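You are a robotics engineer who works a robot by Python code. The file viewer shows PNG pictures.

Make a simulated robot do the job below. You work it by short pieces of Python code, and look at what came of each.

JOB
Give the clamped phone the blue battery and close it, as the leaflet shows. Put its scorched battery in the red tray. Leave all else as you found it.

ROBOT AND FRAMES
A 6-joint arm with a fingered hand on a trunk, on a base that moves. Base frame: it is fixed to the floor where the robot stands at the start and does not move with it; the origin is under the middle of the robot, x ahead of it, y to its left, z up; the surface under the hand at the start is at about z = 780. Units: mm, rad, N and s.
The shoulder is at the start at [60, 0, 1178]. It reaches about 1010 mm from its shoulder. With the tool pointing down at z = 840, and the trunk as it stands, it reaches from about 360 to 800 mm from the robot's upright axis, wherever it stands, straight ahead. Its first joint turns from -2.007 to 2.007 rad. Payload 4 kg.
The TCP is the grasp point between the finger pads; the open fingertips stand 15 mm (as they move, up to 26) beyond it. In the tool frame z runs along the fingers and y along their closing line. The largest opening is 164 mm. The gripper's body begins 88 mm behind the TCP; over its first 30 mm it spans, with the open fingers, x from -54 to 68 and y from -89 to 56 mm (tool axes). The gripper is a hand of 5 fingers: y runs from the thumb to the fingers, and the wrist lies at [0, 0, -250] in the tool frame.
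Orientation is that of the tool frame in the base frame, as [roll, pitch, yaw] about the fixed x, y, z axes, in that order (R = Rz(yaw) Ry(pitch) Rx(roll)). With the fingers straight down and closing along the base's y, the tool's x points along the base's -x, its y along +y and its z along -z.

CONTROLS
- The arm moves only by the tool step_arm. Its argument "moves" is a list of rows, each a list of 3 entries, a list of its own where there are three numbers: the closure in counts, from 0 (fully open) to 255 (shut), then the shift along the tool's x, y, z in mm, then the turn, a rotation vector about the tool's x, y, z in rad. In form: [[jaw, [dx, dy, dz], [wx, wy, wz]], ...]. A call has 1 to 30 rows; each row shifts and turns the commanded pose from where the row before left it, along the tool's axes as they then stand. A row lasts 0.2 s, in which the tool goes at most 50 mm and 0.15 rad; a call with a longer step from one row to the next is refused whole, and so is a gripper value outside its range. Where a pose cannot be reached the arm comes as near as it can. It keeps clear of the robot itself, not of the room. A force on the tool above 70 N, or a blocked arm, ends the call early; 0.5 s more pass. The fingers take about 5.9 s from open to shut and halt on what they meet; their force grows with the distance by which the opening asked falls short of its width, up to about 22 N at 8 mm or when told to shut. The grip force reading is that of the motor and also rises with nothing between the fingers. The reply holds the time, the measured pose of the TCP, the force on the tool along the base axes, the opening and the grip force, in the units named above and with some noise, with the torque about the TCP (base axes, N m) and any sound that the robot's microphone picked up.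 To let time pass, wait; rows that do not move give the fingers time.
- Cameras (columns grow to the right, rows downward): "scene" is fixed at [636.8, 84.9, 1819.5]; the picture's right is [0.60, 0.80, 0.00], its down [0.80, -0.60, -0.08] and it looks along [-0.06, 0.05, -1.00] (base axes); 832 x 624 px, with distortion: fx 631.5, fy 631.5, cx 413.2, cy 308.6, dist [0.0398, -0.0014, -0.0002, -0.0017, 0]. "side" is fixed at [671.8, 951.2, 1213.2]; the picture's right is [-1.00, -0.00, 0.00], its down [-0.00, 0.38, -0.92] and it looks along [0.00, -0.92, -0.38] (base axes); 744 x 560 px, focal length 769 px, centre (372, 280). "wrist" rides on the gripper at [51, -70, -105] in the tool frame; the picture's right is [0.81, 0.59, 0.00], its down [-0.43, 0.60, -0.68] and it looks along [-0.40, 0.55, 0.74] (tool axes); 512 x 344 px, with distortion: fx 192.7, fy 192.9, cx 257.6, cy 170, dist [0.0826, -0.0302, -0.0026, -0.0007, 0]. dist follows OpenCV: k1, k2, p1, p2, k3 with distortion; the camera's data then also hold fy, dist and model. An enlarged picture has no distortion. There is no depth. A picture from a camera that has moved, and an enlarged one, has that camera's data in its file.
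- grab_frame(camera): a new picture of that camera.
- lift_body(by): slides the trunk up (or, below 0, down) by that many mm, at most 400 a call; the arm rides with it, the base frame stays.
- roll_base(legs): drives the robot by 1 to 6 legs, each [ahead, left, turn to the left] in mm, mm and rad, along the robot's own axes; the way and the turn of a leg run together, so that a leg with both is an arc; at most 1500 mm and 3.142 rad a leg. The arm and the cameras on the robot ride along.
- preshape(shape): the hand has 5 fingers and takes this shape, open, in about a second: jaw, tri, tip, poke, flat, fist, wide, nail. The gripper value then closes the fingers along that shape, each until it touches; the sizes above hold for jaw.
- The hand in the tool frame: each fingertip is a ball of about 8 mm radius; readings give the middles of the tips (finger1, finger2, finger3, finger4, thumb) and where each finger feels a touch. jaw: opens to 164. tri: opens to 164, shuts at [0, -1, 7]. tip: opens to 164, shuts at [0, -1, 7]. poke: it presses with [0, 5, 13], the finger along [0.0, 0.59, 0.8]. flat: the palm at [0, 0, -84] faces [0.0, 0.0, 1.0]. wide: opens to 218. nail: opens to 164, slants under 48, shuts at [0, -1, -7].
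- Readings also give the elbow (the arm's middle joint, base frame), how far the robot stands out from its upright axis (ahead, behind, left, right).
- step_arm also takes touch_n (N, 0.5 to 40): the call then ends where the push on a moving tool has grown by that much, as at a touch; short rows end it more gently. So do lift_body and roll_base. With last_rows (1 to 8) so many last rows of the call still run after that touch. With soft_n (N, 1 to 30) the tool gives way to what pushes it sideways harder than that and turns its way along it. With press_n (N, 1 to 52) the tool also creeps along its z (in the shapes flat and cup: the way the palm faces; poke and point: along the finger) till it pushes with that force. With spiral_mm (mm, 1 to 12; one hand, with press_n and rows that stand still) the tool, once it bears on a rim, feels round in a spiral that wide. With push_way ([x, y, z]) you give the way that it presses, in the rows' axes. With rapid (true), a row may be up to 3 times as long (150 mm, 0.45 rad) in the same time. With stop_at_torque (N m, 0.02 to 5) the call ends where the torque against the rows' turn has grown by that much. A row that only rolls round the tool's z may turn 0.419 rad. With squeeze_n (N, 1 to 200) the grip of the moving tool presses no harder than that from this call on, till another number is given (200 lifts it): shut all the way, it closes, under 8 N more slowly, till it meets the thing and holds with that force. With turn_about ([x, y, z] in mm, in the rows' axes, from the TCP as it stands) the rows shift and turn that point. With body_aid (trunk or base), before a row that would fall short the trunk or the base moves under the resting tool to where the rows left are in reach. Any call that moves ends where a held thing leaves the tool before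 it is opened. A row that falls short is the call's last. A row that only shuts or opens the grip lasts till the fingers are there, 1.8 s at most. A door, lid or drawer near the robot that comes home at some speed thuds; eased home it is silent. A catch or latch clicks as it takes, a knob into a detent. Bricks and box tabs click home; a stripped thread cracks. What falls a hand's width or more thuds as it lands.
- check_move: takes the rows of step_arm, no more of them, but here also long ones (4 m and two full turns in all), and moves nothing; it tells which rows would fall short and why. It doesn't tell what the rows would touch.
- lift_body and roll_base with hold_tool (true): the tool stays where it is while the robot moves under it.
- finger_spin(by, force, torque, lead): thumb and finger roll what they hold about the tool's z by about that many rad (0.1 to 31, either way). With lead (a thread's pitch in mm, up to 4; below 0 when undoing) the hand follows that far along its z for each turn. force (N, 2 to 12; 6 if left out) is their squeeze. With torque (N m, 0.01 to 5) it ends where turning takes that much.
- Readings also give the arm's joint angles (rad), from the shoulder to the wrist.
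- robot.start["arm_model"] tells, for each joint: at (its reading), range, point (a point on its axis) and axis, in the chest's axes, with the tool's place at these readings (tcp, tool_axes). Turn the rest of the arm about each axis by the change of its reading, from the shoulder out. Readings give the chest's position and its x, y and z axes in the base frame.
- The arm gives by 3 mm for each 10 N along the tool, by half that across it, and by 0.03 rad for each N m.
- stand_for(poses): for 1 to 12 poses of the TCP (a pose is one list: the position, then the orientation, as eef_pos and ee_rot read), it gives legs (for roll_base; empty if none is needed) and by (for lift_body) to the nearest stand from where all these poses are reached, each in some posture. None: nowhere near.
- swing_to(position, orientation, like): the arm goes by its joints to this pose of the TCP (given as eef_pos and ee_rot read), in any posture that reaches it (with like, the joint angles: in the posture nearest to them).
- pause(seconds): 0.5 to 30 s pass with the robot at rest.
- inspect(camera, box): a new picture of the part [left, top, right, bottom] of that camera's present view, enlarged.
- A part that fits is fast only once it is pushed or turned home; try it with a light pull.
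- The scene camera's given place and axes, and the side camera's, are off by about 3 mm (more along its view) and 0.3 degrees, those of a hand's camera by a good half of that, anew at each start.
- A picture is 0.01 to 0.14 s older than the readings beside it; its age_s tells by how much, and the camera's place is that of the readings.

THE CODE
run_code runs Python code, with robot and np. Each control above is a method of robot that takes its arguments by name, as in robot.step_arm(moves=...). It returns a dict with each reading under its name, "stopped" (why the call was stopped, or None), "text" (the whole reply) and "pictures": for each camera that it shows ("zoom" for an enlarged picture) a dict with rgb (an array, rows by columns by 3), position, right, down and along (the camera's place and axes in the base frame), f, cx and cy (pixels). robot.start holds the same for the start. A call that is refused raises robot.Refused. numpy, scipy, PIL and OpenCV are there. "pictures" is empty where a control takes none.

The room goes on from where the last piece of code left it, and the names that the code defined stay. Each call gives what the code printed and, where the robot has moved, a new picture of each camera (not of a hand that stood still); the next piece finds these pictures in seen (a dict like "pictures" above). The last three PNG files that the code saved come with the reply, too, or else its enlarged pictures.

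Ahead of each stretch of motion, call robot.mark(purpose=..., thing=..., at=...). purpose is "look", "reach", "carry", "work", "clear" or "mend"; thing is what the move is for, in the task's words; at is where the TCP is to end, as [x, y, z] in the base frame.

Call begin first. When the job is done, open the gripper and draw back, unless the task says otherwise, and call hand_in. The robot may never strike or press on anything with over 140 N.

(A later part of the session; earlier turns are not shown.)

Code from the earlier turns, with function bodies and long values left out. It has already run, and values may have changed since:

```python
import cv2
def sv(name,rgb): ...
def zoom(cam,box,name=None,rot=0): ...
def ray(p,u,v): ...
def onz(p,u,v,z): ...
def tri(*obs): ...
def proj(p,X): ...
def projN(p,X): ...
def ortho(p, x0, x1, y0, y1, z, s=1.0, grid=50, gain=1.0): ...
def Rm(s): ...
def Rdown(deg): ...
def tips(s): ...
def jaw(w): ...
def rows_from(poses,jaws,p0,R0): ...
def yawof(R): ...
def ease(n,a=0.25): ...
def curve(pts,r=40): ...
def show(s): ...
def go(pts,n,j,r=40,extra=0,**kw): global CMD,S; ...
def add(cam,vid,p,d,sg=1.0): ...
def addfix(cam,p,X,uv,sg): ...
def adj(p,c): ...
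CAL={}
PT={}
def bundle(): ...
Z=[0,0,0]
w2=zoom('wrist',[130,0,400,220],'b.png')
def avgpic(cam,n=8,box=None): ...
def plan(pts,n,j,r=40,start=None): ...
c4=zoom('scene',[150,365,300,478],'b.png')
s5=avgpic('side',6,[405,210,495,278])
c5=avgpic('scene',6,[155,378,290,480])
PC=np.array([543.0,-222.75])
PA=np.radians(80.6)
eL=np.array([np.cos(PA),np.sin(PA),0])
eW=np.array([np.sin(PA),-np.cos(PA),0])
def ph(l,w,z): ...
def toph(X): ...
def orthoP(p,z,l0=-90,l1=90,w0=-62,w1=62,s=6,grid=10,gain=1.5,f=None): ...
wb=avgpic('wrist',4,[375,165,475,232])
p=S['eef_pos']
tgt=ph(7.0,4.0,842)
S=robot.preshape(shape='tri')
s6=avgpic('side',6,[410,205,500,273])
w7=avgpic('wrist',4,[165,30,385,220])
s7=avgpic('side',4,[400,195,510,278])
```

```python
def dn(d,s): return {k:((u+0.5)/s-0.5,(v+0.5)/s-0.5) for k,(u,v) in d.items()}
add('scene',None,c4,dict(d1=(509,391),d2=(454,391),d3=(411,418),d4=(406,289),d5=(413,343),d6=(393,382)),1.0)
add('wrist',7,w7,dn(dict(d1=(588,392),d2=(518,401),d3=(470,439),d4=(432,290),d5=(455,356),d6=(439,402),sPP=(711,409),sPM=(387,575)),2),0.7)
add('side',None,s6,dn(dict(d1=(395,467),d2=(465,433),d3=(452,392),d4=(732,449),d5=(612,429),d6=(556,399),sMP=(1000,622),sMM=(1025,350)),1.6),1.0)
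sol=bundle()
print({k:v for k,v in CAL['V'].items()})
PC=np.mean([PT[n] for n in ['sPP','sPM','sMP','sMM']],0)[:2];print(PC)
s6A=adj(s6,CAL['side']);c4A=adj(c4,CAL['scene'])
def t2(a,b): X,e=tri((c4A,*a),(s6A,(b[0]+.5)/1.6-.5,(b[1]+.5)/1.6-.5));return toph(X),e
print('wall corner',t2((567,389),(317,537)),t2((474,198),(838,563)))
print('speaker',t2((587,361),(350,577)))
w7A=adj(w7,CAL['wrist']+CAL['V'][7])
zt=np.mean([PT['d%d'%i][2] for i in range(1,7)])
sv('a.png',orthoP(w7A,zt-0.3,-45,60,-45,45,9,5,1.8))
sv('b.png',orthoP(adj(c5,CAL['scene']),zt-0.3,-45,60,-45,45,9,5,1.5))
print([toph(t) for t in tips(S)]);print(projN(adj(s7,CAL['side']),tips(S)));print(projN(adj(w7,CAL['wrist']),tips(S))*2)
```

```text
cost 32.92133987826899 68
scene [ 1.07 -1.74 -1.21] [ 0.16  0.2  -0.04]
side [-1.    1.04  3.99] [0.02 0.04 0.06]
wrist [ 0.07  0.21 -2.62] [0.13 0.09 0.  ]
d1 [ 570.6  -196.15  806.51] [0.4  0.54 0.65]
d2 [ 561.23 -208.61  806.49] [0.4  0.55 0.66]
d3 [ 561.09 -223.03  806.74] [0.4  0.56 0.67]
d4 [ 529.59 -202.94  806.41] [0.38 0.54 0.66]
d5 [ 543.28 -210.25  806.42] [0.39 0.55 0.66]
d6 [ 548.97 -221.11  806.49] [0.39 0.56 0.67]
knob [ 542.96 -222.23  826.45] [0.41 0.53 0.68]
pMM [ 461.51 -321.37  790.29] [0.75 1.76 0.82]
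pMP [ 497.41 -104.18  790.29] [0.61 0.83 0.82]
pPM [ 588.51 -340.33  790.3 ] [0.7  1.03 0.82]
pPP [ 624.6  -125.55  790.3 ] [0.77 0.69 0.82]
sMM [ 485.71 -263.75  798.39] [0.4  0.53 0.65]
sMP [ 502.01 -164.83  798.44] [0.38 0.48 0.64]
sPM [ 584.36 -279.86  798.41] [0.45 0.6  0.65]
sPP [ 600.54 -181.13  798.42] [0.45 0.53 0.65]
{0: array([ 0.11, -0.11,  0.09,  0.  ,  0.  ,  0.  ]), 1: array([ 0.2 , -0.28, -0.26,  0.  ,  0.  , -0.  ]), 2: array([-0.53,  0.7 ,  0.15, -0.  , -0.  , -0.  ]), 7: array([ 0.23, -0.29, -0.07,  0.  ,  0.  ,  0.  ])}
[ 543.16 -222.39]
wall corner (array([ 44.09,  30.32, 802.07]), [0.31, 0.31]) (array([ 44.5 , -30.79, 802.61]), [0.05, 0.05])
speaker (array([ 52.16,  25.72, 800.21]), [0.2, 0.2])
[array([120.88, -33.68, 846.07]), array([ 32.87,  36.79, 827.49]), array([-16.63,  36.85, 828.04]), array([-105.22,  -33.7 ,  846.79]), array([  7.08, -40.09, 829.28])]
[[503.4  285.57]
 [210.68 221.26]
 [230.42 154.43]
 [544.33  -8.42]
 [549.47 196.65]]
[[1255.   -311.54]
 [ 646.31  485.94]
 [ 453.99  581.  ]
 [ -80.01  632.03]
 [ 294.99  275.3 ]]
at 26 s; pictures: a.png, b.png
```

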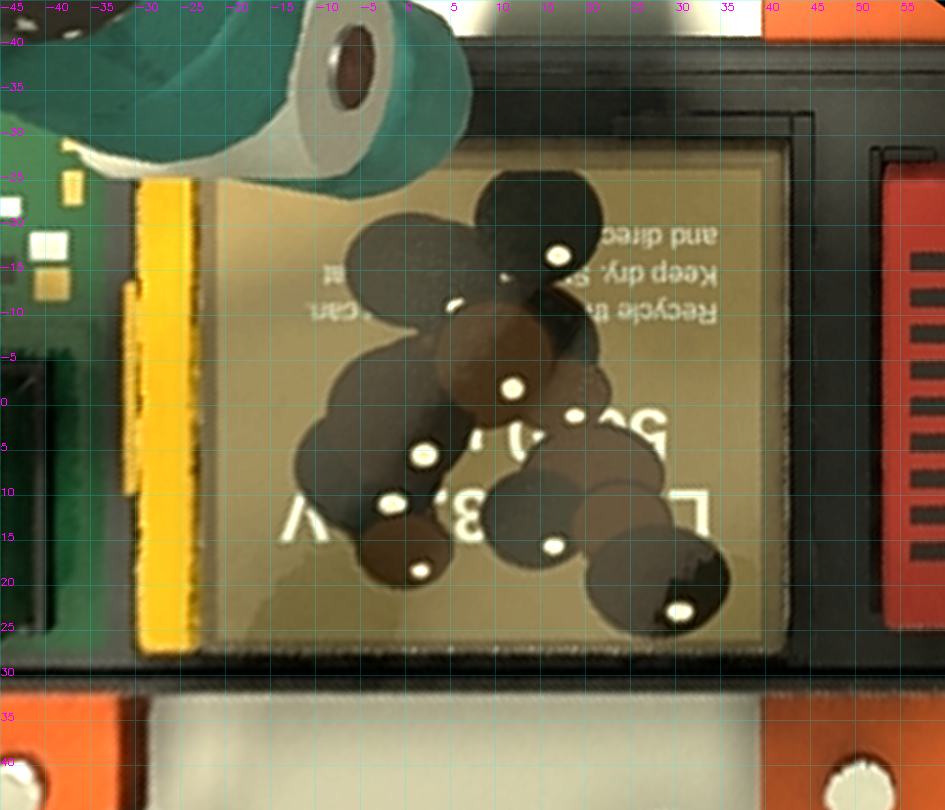

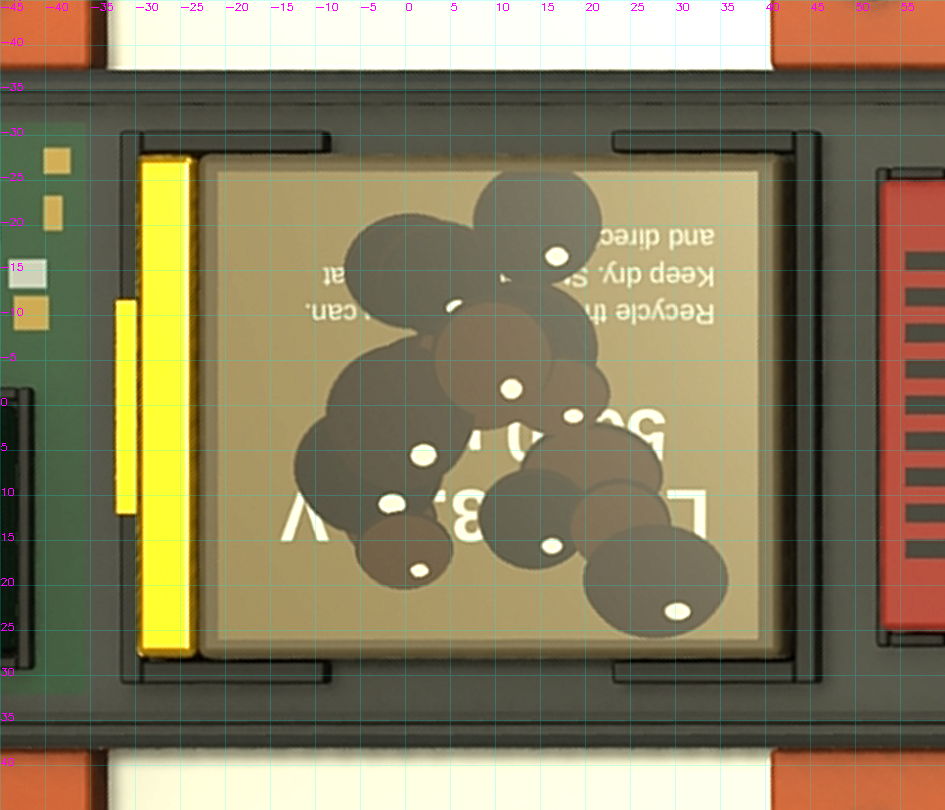

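```python
t=ph(6.3,4.1,813.5)
go([[t[0],t[1],823,80.6],[t[0],t[1],813.5,80.6]],12,jaw(68),r=4,touch_n=2)
print([toph(t) for t in tips(S)],toph(S['eef_pos']))
w8=avgpic('wrist',3,[165,30,385,220]);sv('b.png',cv2.resize(np.clip(w8['rgb']*1.5,0,255),None,fx=2,fy=2,interpolation=cv2.INTER_LINEAR))
s8=avgpic('side',3,[405,200,505,275]);sv('c.png',np.clip(s8['rgb']*1.6,0,255));S8=S
```

```text
STOPPED stopped in row 12: the force on the tool changed by as much as was asked; the commanded pose now lies on the row's line, as far along as the tool got
t: 28.8
eef_pos: [547.8, -218.5, 815.5]
ee_rot: [3.141, 0.003, 1.404]
ft_force: [0.4, 0.1, 0.2]
torque: [-0.01, -0.03, -0.01]
gripper_width: 68.6
grip_force: 0.0
shape: tri
fingertips: [[113.0, -36.9, -10.9], [25.2, 33.8, 7.8], [-24.3, 34.0, 7.3], [-113.1, -36.3, -11.4], [-0.8, -43.0, 6.0]]
touch: [-, -, [-27.2, 32.2, 16.0], -, -]
joint angles: [0.421, 0.822, 0.0, 1.759, -0.003, 0.557, -0.251]
elbow: [319.4, -115.5, 1386.7]
joints allow a turn about the tool's z of: [3.142, -2.618]
trunk travel left (down, up): [-706.0, 284.0]
robot x, y, heading: [-2.9, -4.0, -0.002]
stands out: [623.0, 308.0, 308.0, 337.0]
chest position: [1.1, -0.7, 1176.9]
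chest axes: [[1.0, 0.0, -0.0017], [0.0, 1.0, 0.0001], [0.0017, -0.0001, 1.0]]
stopped in row 12: the force on the tool changed by as much as was asked; the commanded pose now lies on the row's line, as far along as the tool got
[array([117.73, -32.65, 826.04]), array([ 29.68,  37.82, 807.64]), array([-19.82,  37.88, 808.29]), array([-108.37,  -32.67,  827.22]), array([  3.9 , -39.05, 809.48])] [  4.6    3.94 815.5 ]
at 29 s; pictures: scene, wrist, side, b.png, c.png
```

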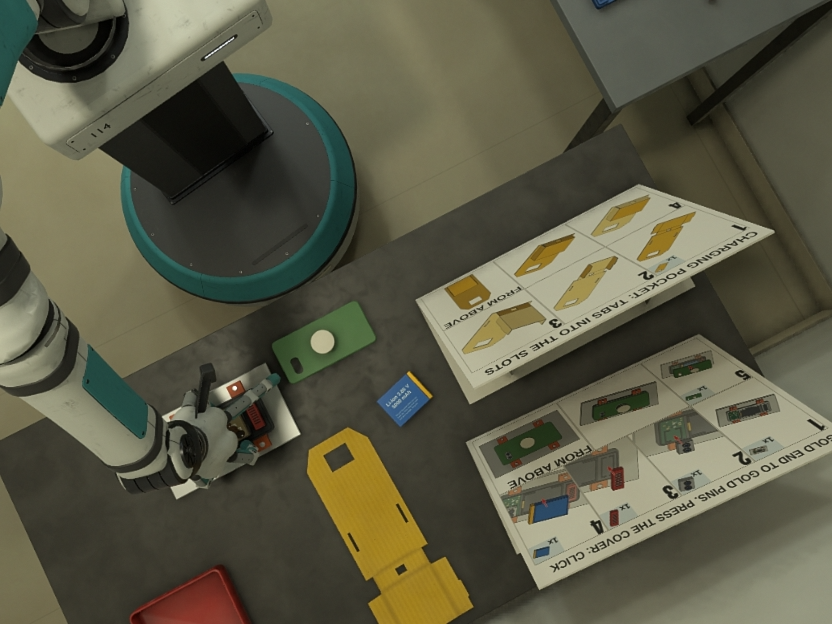

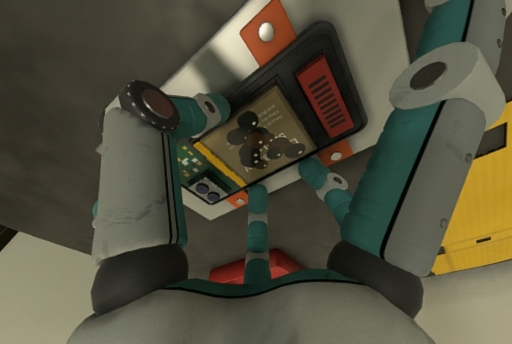

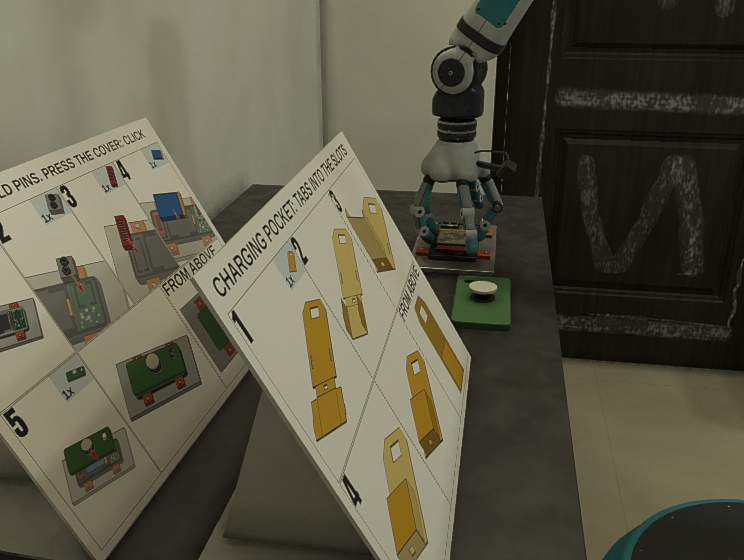

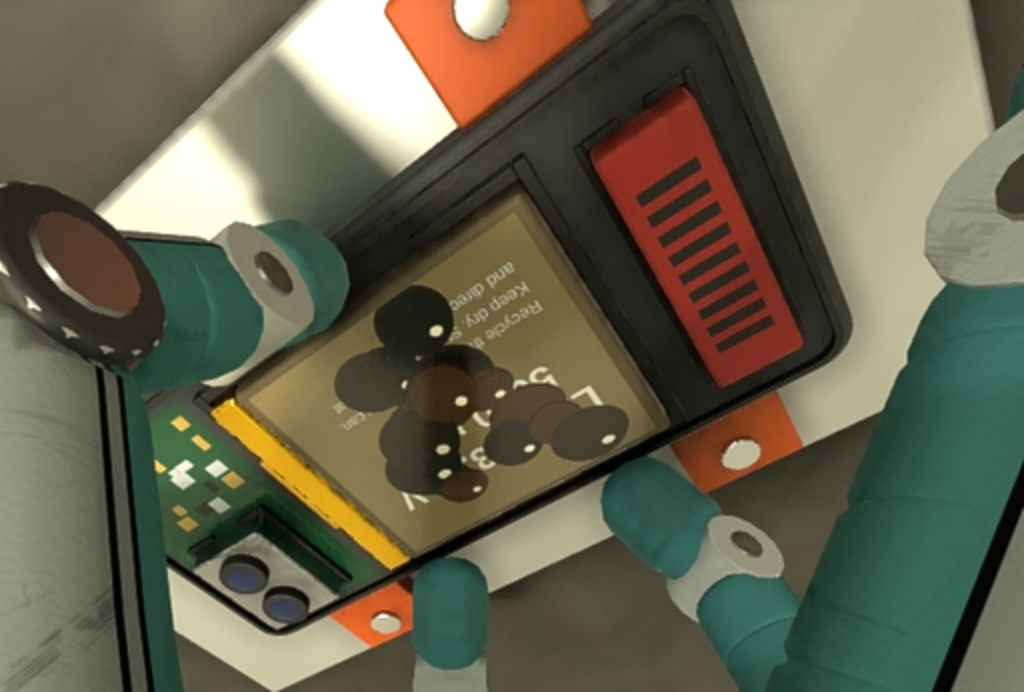

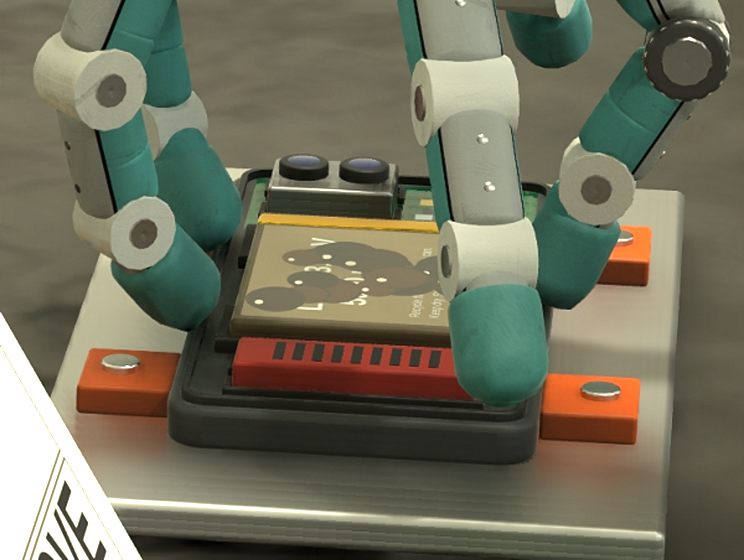

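```python
S=robot.step_arm(moves=[[255,Z,Z]],squeeze_n=9);show(S);S9=S
print([toph(t) for t in tips(S)],toph(S['eef_pos']))
def touches(s): return [None if t is None or isinstance(t,str) else toph(np.array(s['eef_pos'])+Rm(s)@np.array(t)) for t in s.get('touch',[])]
print(S.get('touch'))
try: print(touches(S))
except Exception as e: print(e)
def look(n=3):
    w=avgpic('wrist',n,[165,30,385,220]);sv('b.png',cv2.resize(np.clip(w['rgb']*1.5,0,255),None,fx=2,fy=2,interpolation=cv2.INTER_LINEAR))
    s=avgpic('side',n,[405,195,515,278]);sv('c.png',np.clip(s['rgb']*1.6,0,255));return w,s
w9,s9=look()
```

```text
t: 30.1
eef_pos: [548.2, -218.8, 815.8]
ee_rot: [3.139, 0.003, 1.404]
ft_force: [2.7, -0.9, 1.1]
mean force: [1.14, -0.67, 1.02]
torque: [-0.02, -0.03, 0.01]
gripper_width: 62.7
grip_force: 9.1
shape: tri
fingertips: [[103.2, -32.4, -3.2], [21.7, 33.0, 6.3], [-21.3, 32.7, 7.0], [-102.9, -33.7, -2.0], [-0.3, -38.9, 6.8]]
touch: [-, [24.6, 29.9, 14.7], [-25.9, 29.5, 15.7], -, [0.7, -38.6, 14.7]]
joint angles: [0.421, 0.822, 0.0, 1.759, -0.005, 0.557, -0.251]
elbow: [319.4, -115.5, 1386.7]
joints allow a turn about the tool's z of: [3.142, -2.618]
trunk travel left (down, up): [-706.0, 284.0]
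robot x, y, heading: [-2.9, -4.0, -0.002]
stands out: [623.0, 308.0, 308.0, 327.0]
chest position: [1.3, -0.8, 1176.9]
chest axes: [[1.0, 0.0, -0.0018], [0.0, 1.0, 0.0001], [0.0018, -0.0001, 1.0]]
[array([107.66, -27.74, 818.61]), array([ 25.96,  37.46, 809.52]), array([-17.04,  37.05, 808.95]), array([-98.43, -29.6 , 818.02]), array([  4.15, -34.49, 808.9 ])] [  4.37   4.39 815.8 ]
[None, [24.6, 29.9, 14.7], [-25.9, 29.5, 15.7], None, [0.7, -38.6, 14.7]]
[None, array([ 28.84,  34.39, 801.1 ]), array([-21.66,  33.86, 800.25]), None, array([  5.13, -34.17, 801.  ])]
at 30 s; pictures: scene, wrist, side, b.png, c.png
```

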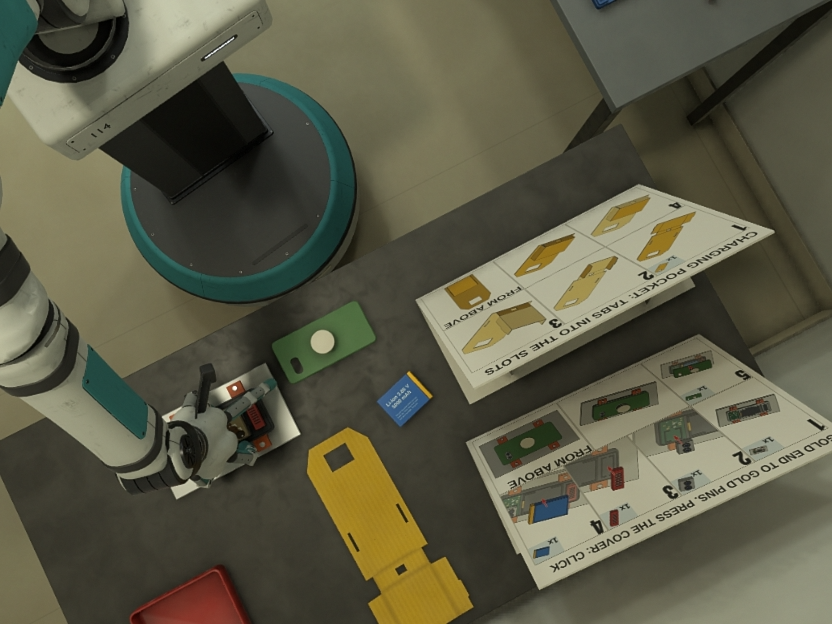

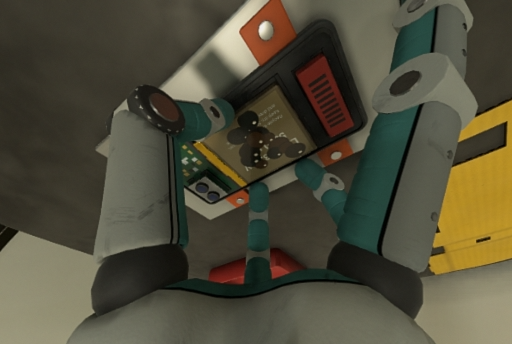

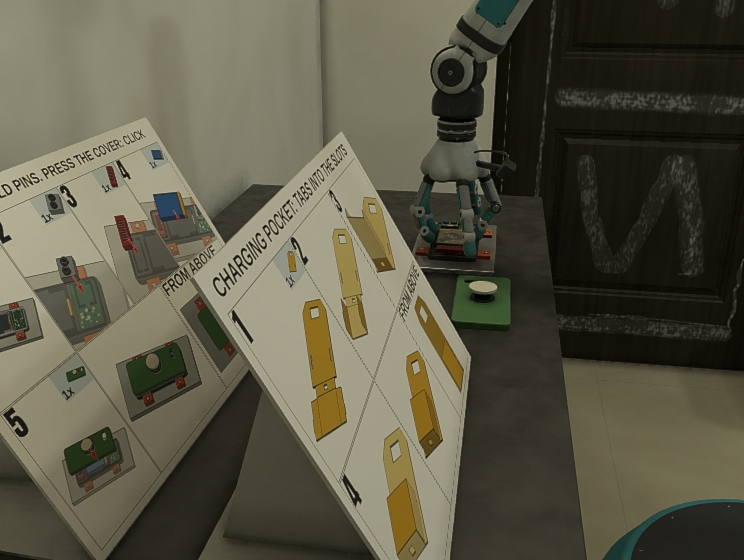

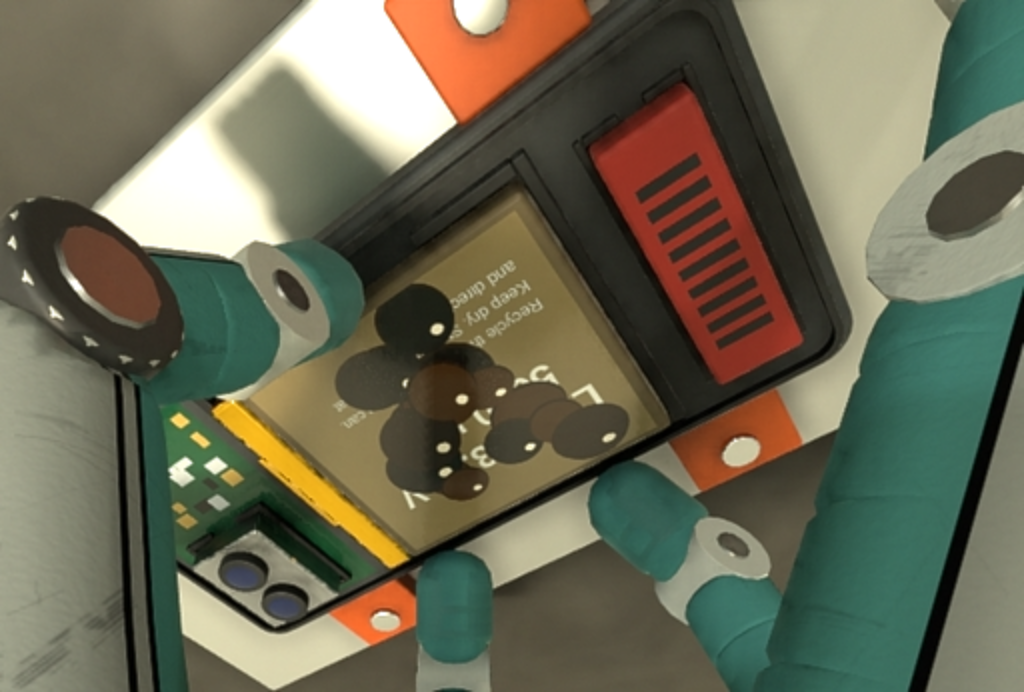

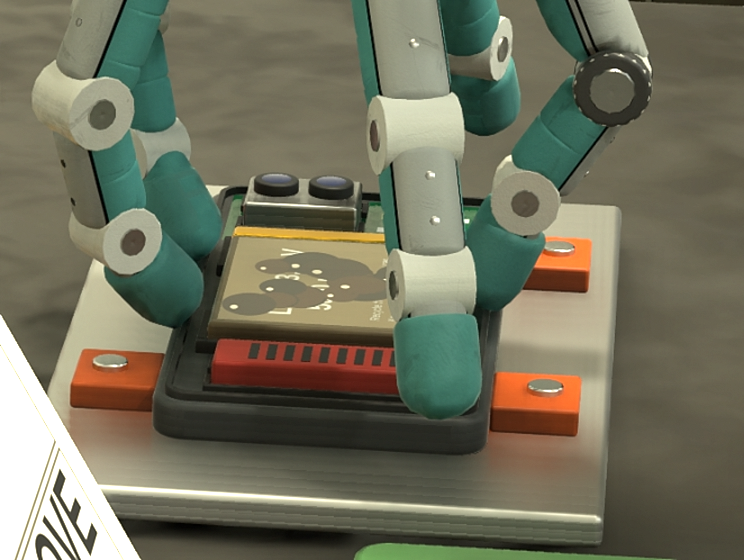

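```python
S=robot.step_arm(moves=[[255,[0,-0.4,-0.6],Z],[255,Z,Z],[255,Z,Z]],squeeze_n=9);show(S);S10=S
print([toph(t) for t in tips(S)],toph(S['eef_pos']));print(touches(S))
w10,s10=look()
```

```text
t: 30.9
eef_pos: [548.1, -218.6, 815.9]
ee_rot: [3.139, 0.003, 1.406]
ft_force: [2.5, -1.9, 0.0]
mean force: [2.35, -2.18, -0.16]
torque: [-0.06, -0.05, 0.05]
gripper_width: 62.5
grip_force: 8.5
shape: tri
fingertips: [[88.7, -29.5, 4.9], [22.3, 33.3, 6.0], [-21.3, 32.7, 7.0], [-91.4, -30.2, 3.9], [0.4, -37.8, 6.3]]
touch: [-, [25.0, 30.0, 15.1], [-26.6, 29.6, 16.1], -, [-0.3, -39.1, 14.0]]
joint angles: [0.419, 0.82, 0.0, 1.763, -0.005, 0.555, -0.251]
elbow: [317.2, -115.4, 1392.7]
joints allow a turn about the tool's z of: [3.142, -2.618]
trunk travel left (down, up): [-706.0, 284.0]
robot x, y, heading: [-2.9, -4.0, -0.002]
stands out: [623.0, 308.0, 308.0, 316.0]
chest position: [1.5, -1.0, 1176.9]
chest axes: [[1.0, -0.0001, -0.0019], [0.0001, 1.0, 0.0003], [0.0019, -0.0003, 1.0]]
[array([ 93.25, -25.16, 810.66]), array([ 26.81,  37.59, 809.92]), array([-16.8 ,  36.96, 809.05]), array([-86.84, -26.  , 812.2 ]), array([  4.96, -33.53, 809.5 ])] [  4.55   4.26 815.9 ]
[None, array([ 29.48,  34.31, 800.8 ]), array([-22.12,  33.88, 799.96]), None, array([  4.24, -34.81, 801.8 ])]
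at 31 s; pictures: scene, wrist, side, b.png, c.png
```

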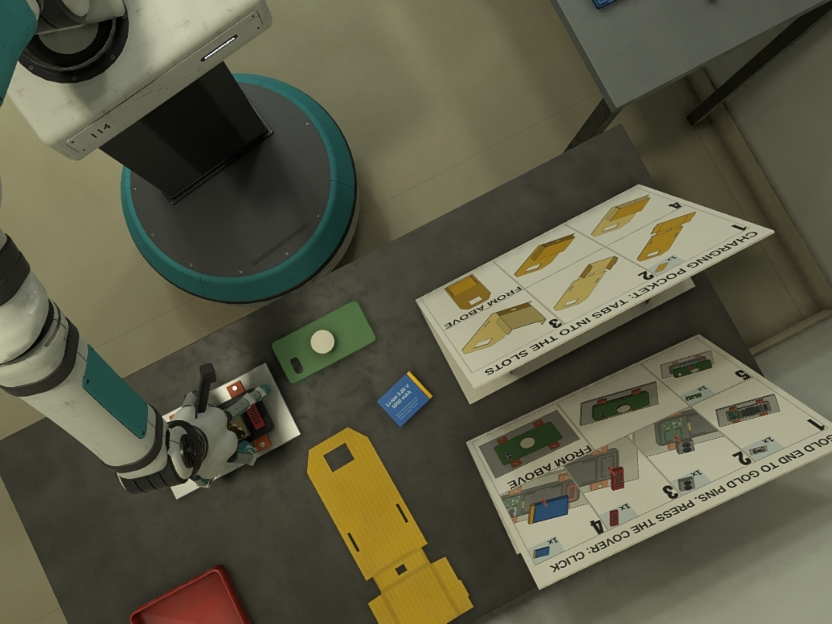

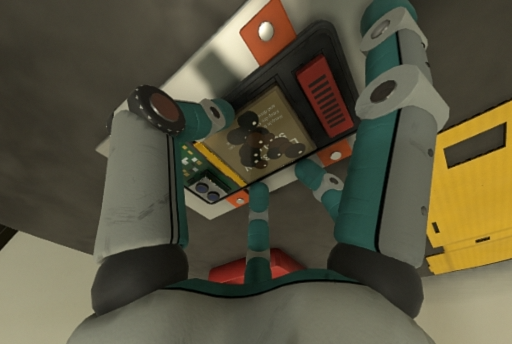

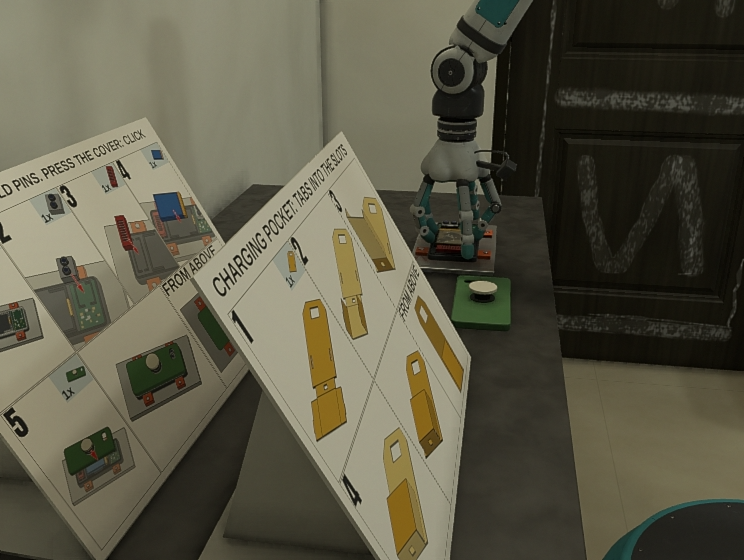

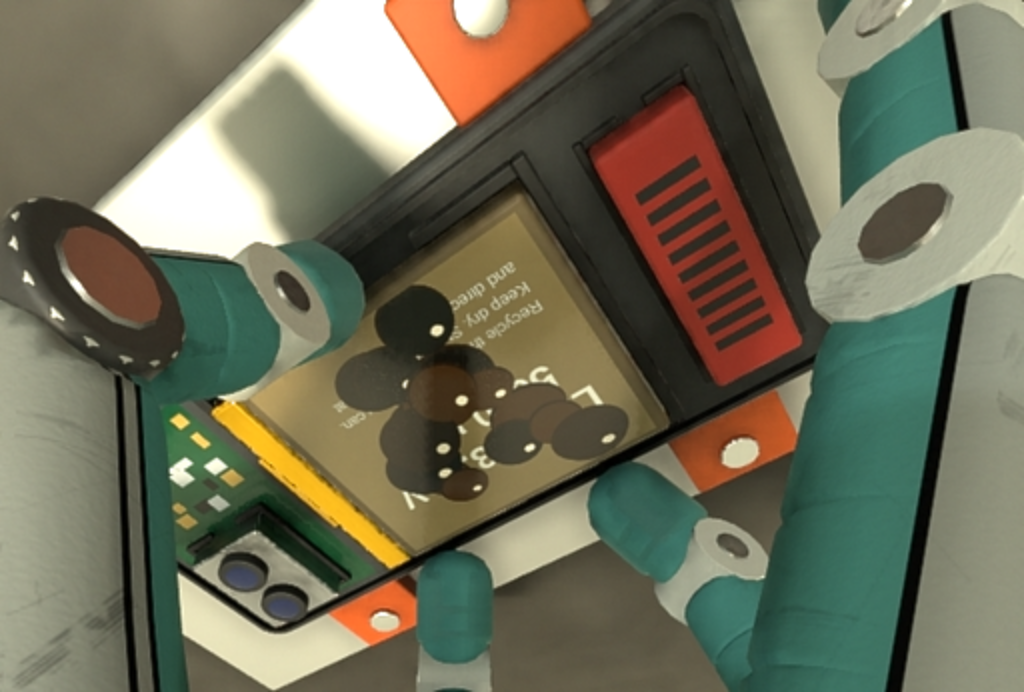

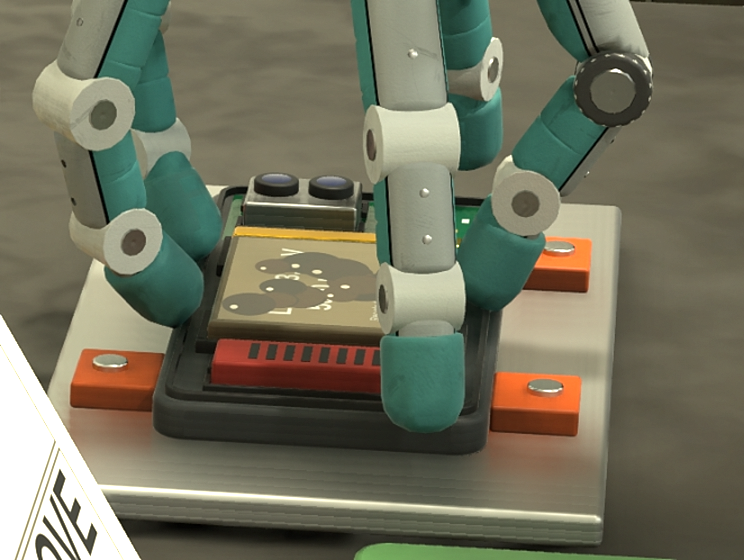

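```python
S=robot.step_arm(moves=[[jaw(53),[0,0,-1.0],Z]],squeeze_n=9);show(S);S11=S
print([toph(t) for t in tips(S)],toph(S['eef_pos']));print(touches(S))
w11,s11=look(1)
```

```text
t: 31.2
eef_pos: [548.1, -218.6, 815.9]
ee_rot: [3.139, 0.003, 1.406]
ft_force: [3.4, -3.2, 1.1]
torque: [-0.09, 0.0, 0.08]
gripper_width: 62.5
grip_force: 8.8
shape: tri
fingertips: [[88.7, -29.5, 4.9], [22.3, 33.3, 6.0], [-21.3, 32.7, 7.0], [-89.5, -29.4, 5.3], [0.4, -37.8, 6.3]]
touch: [-, [24.5, 29.2, 14.4], [-26.1, 30.3, 15.8], -, [0.5, -38.9, 13.7]]
joint angles: [0.419, 0.82, 0.0, 1.763, -0.005, 0.555, -0.251]
elbow: [317.2, -115.4, 1392.7]
joints allow a turn about the tool's z of: [3.142, -2.618]
trunk travel left (down, up): [-706.0, 284.0]
robot x, y, heading: [-2.9, -4.0, -0.002]
stands out: [623.0, 308.0, 308.0, 314.0]
chest position: [1.5, -1.0, 1176.9]
chest axes: [[1.0, 0.0, -0.0019], [0.0, 1.0, 0.0003], [0.0019, -0.0003, 1.0]]
[array([ 93.25, -25.16, 810.66]), array([ 26.81,  37.59, 809.92]), array([-16.8 ,  36.96, 809.05]), array([-84.95, -25.19, 810.79]), array([  4.96, -33.53, 809.5 ])] [  4.55   4.26 815.9 ]
[None, array([ 28.98,  33.51, 801.5 ]), array([-21.62,  34.58, 800.26]), None, array([  5.04, -34.61, 802.1 ])]
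at 31 s; pictures: scene, wrist, side, b.png, c.png
```

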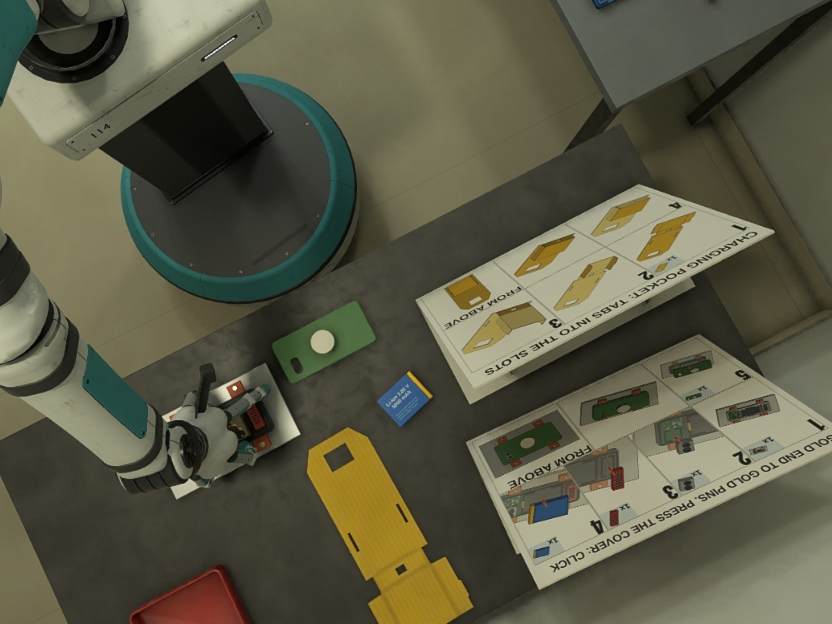

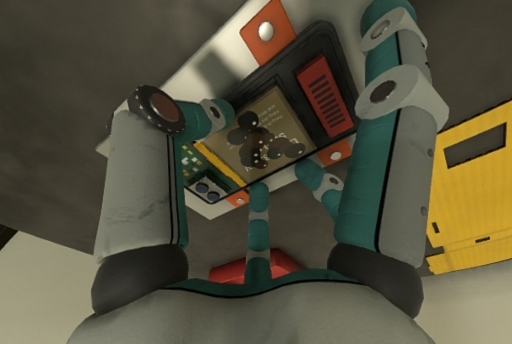

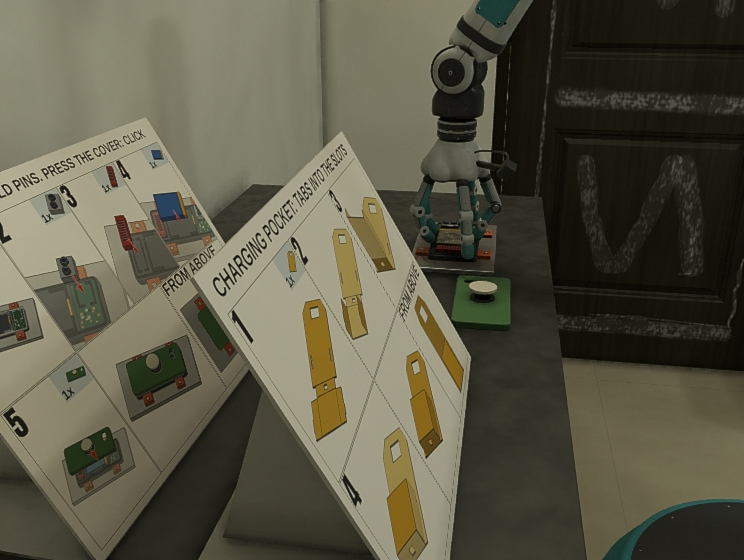

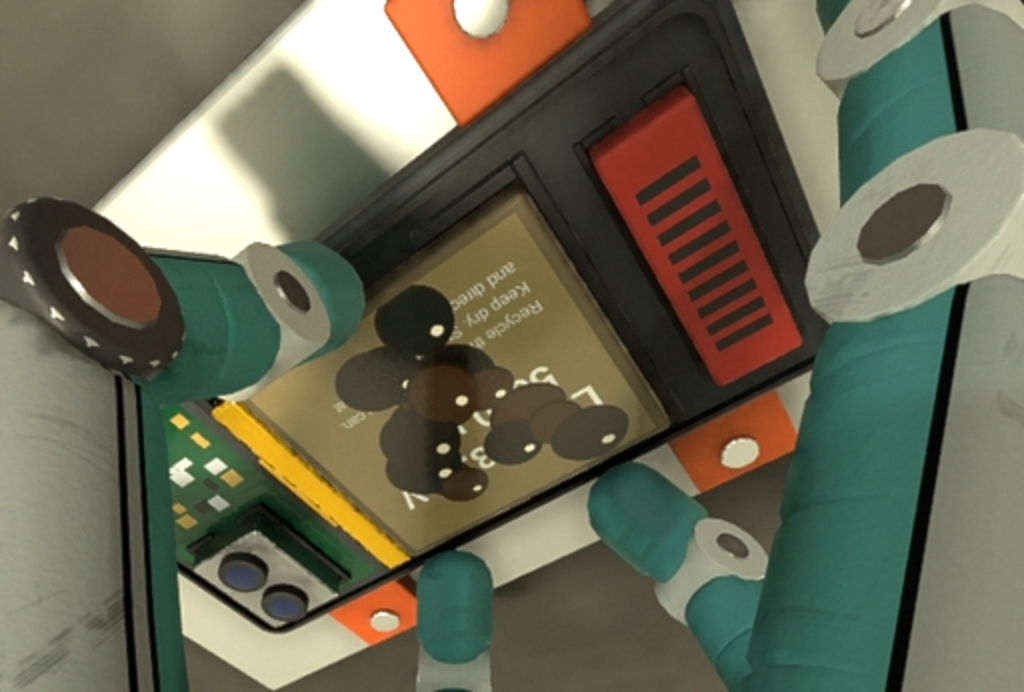

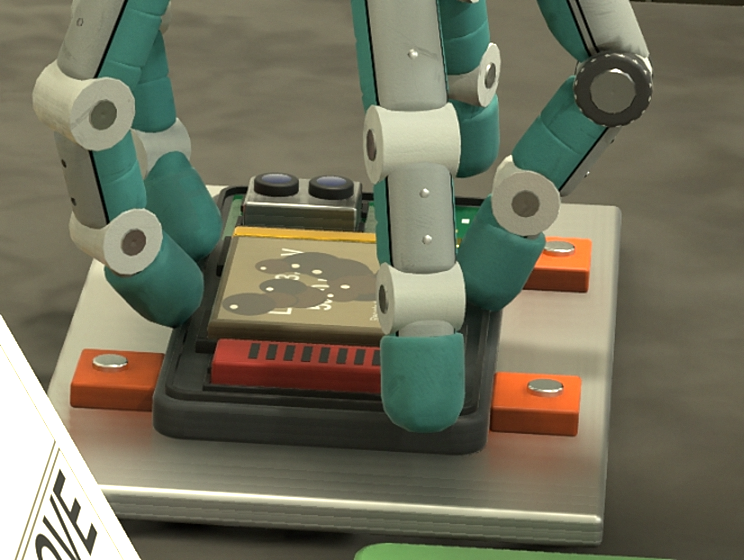

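```python
S=robot.pause(seconds=0.5);show(S);S12=S
print([toph(t) for t in tips(S)],toph(S['eef_pos']));print(touches(S))
w12,s12=look(1)
```

```text
t: 31.7
eef_pos: [548.1, -218.6, 815.9]
ee_rot: [3.139, 0.003, 1.406]
ft_force: [3.0, -2.9, -0.8]
mean force: [2.29, -2.92, -0.08]
torque: [-0.05, -0.03, 0.05]
gripper_width: 62.5
grip_force: 8.6
shape: tri
fingertips: [[88.7, -29.5, 4.9], [22.3, 33.3, 6.0], [-21.3, 32.7, 7.0], [-89.5, -29.4, 5.3], [0.4, -37.8, 6.3]]
touch: [-, [25.2, 30.2, 14.3], [-25.3, 29.7, 15.7], -, [0.3, -39.2, 13.6]]
joint angles: [0.419, 0.82, 0.0, 1.763, -0.005, 0.555, -0.251]
elbow: [317.2, -115.4, 1392.7]
trunk travel left (down, up): [-706.0, 284.0]
robot x, y, heading: [-2.9, -4.0, -0.002]
stands out: [623.0, 308.0, 308.0, 314.0]
chest position: [1.5, -1.0, 1176.9]
chest axes: [[1.0, 0.0, -0.0019], [0.0, 1.0, 0.0003], [0.0019, -0.0003, 1.0]]
[array([ 93.25, -25.16, 810.66]), array([ 26.81,  37.59, 809.92]), array([-16.8 ,  36.96, 809.05]), array([-84.95, -25.19, 810.79]), array([  4.96, -33.53, 809.5 ])] [  4.55   4.26 815.9 ]
[None, array([ 29.68,  34.51, 801.6 ]), array([-20.82,  33.98, 800.35]), None, array([  4.84, -34.91, 802.2 ])]
at 32 s; pictures: scene, wrist, side, b.png, c.png
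```

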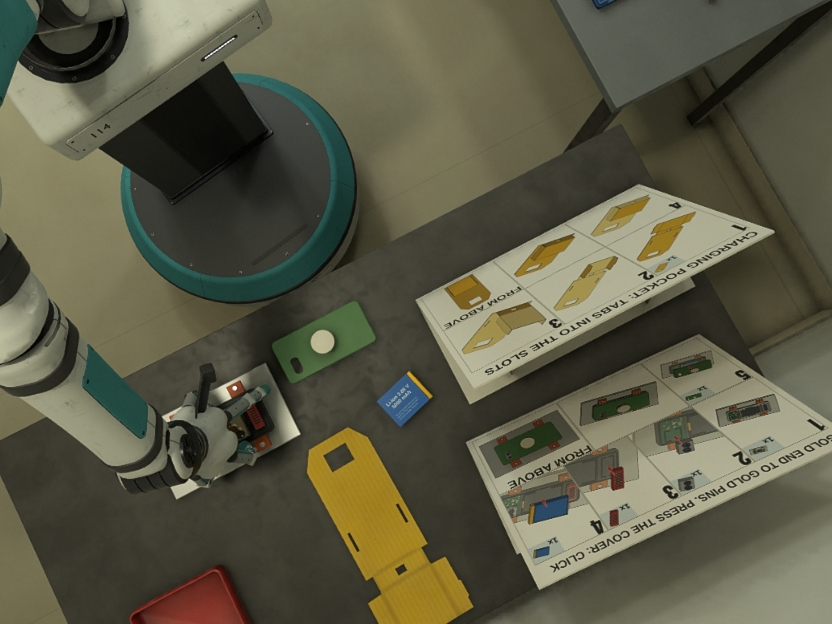

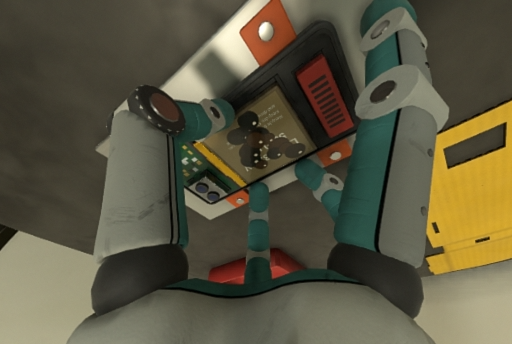

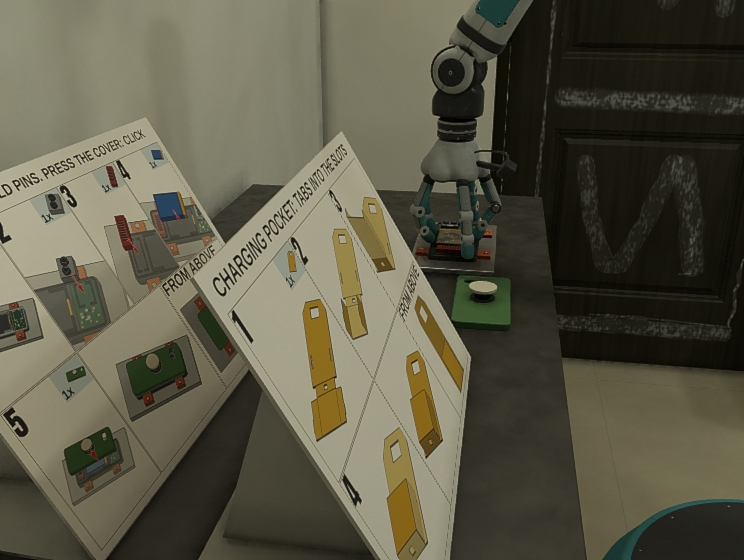

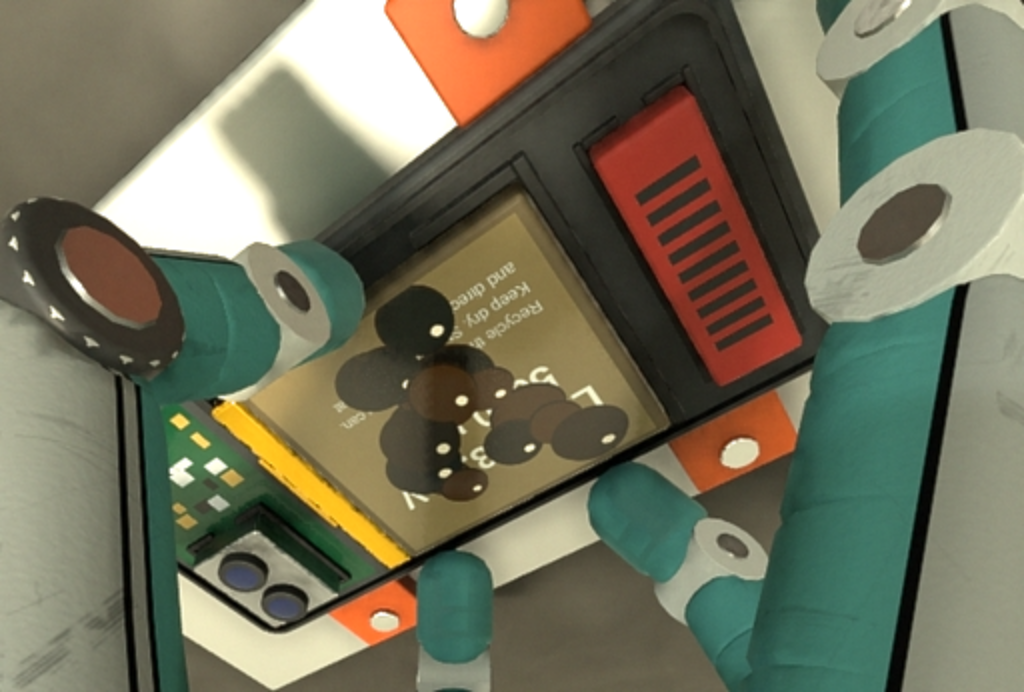

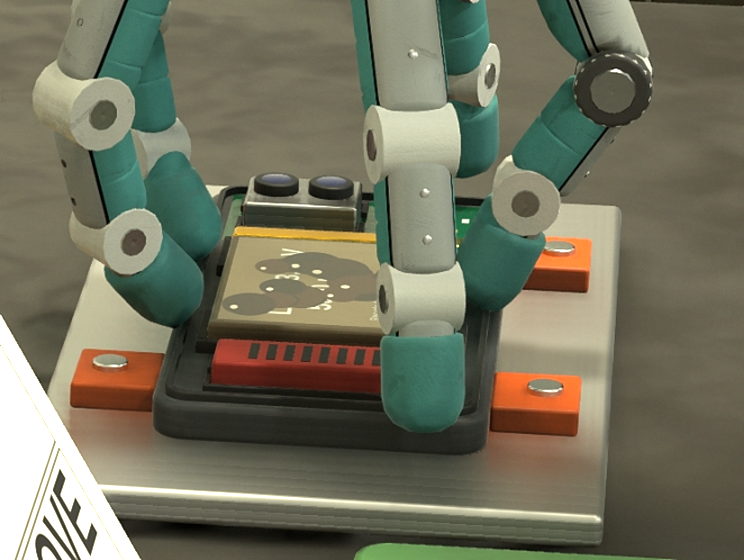

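```python
def brief(s):
    print('t',s['t'],'tcp',toph(s['eef_pos']),'rot',s['ee_rot'],'F',s.get('mean force',s['ft_force']),'w',s['gripper_width'],'g',s['grip_force'],'heard',s.get('heard'),'stop',s['stopped'])
    print('   tips',[list(np.round(toph(t),1).tolist()) for t in tips(s)]);print('   touch',[None if t is None else np.round(t,1).tolist() for t in touches(s)])
for i in range(3):
    S=robot.step_arm(moves=[[jaw(53),[0,0,-0.6],Z],[jaw(53),Z,Z],[jaw(53),Z,Z]]);brief(S)
    if S['gripper_width']<61.3 or S['eef_pos'][2]>816.6: break
w13,s13=look(1)
```

```text
t 32.8 tcp [  4.98   3.17 819.8 ] rot [-3.136, 0.002, 1.405] F [0.3, -0.42, 3.7] w 55.9 g 8.0 heard None stop None
   tips [[95.4, -25.8, 814.9], [23.5, 30.1, 814.3], [-13.8, 30.5, 815.1], [-85.6, -27.3, 816.4], [5.1, -28.9, 815.3]]
   touch [None, [26.2, 26.2, 805.0], [-15.7, 26.5, 805.3], None, [6.0, -28.8, 807.1]]
at 33 s; pictures: scene, wrist, side, b.png, c.png
```

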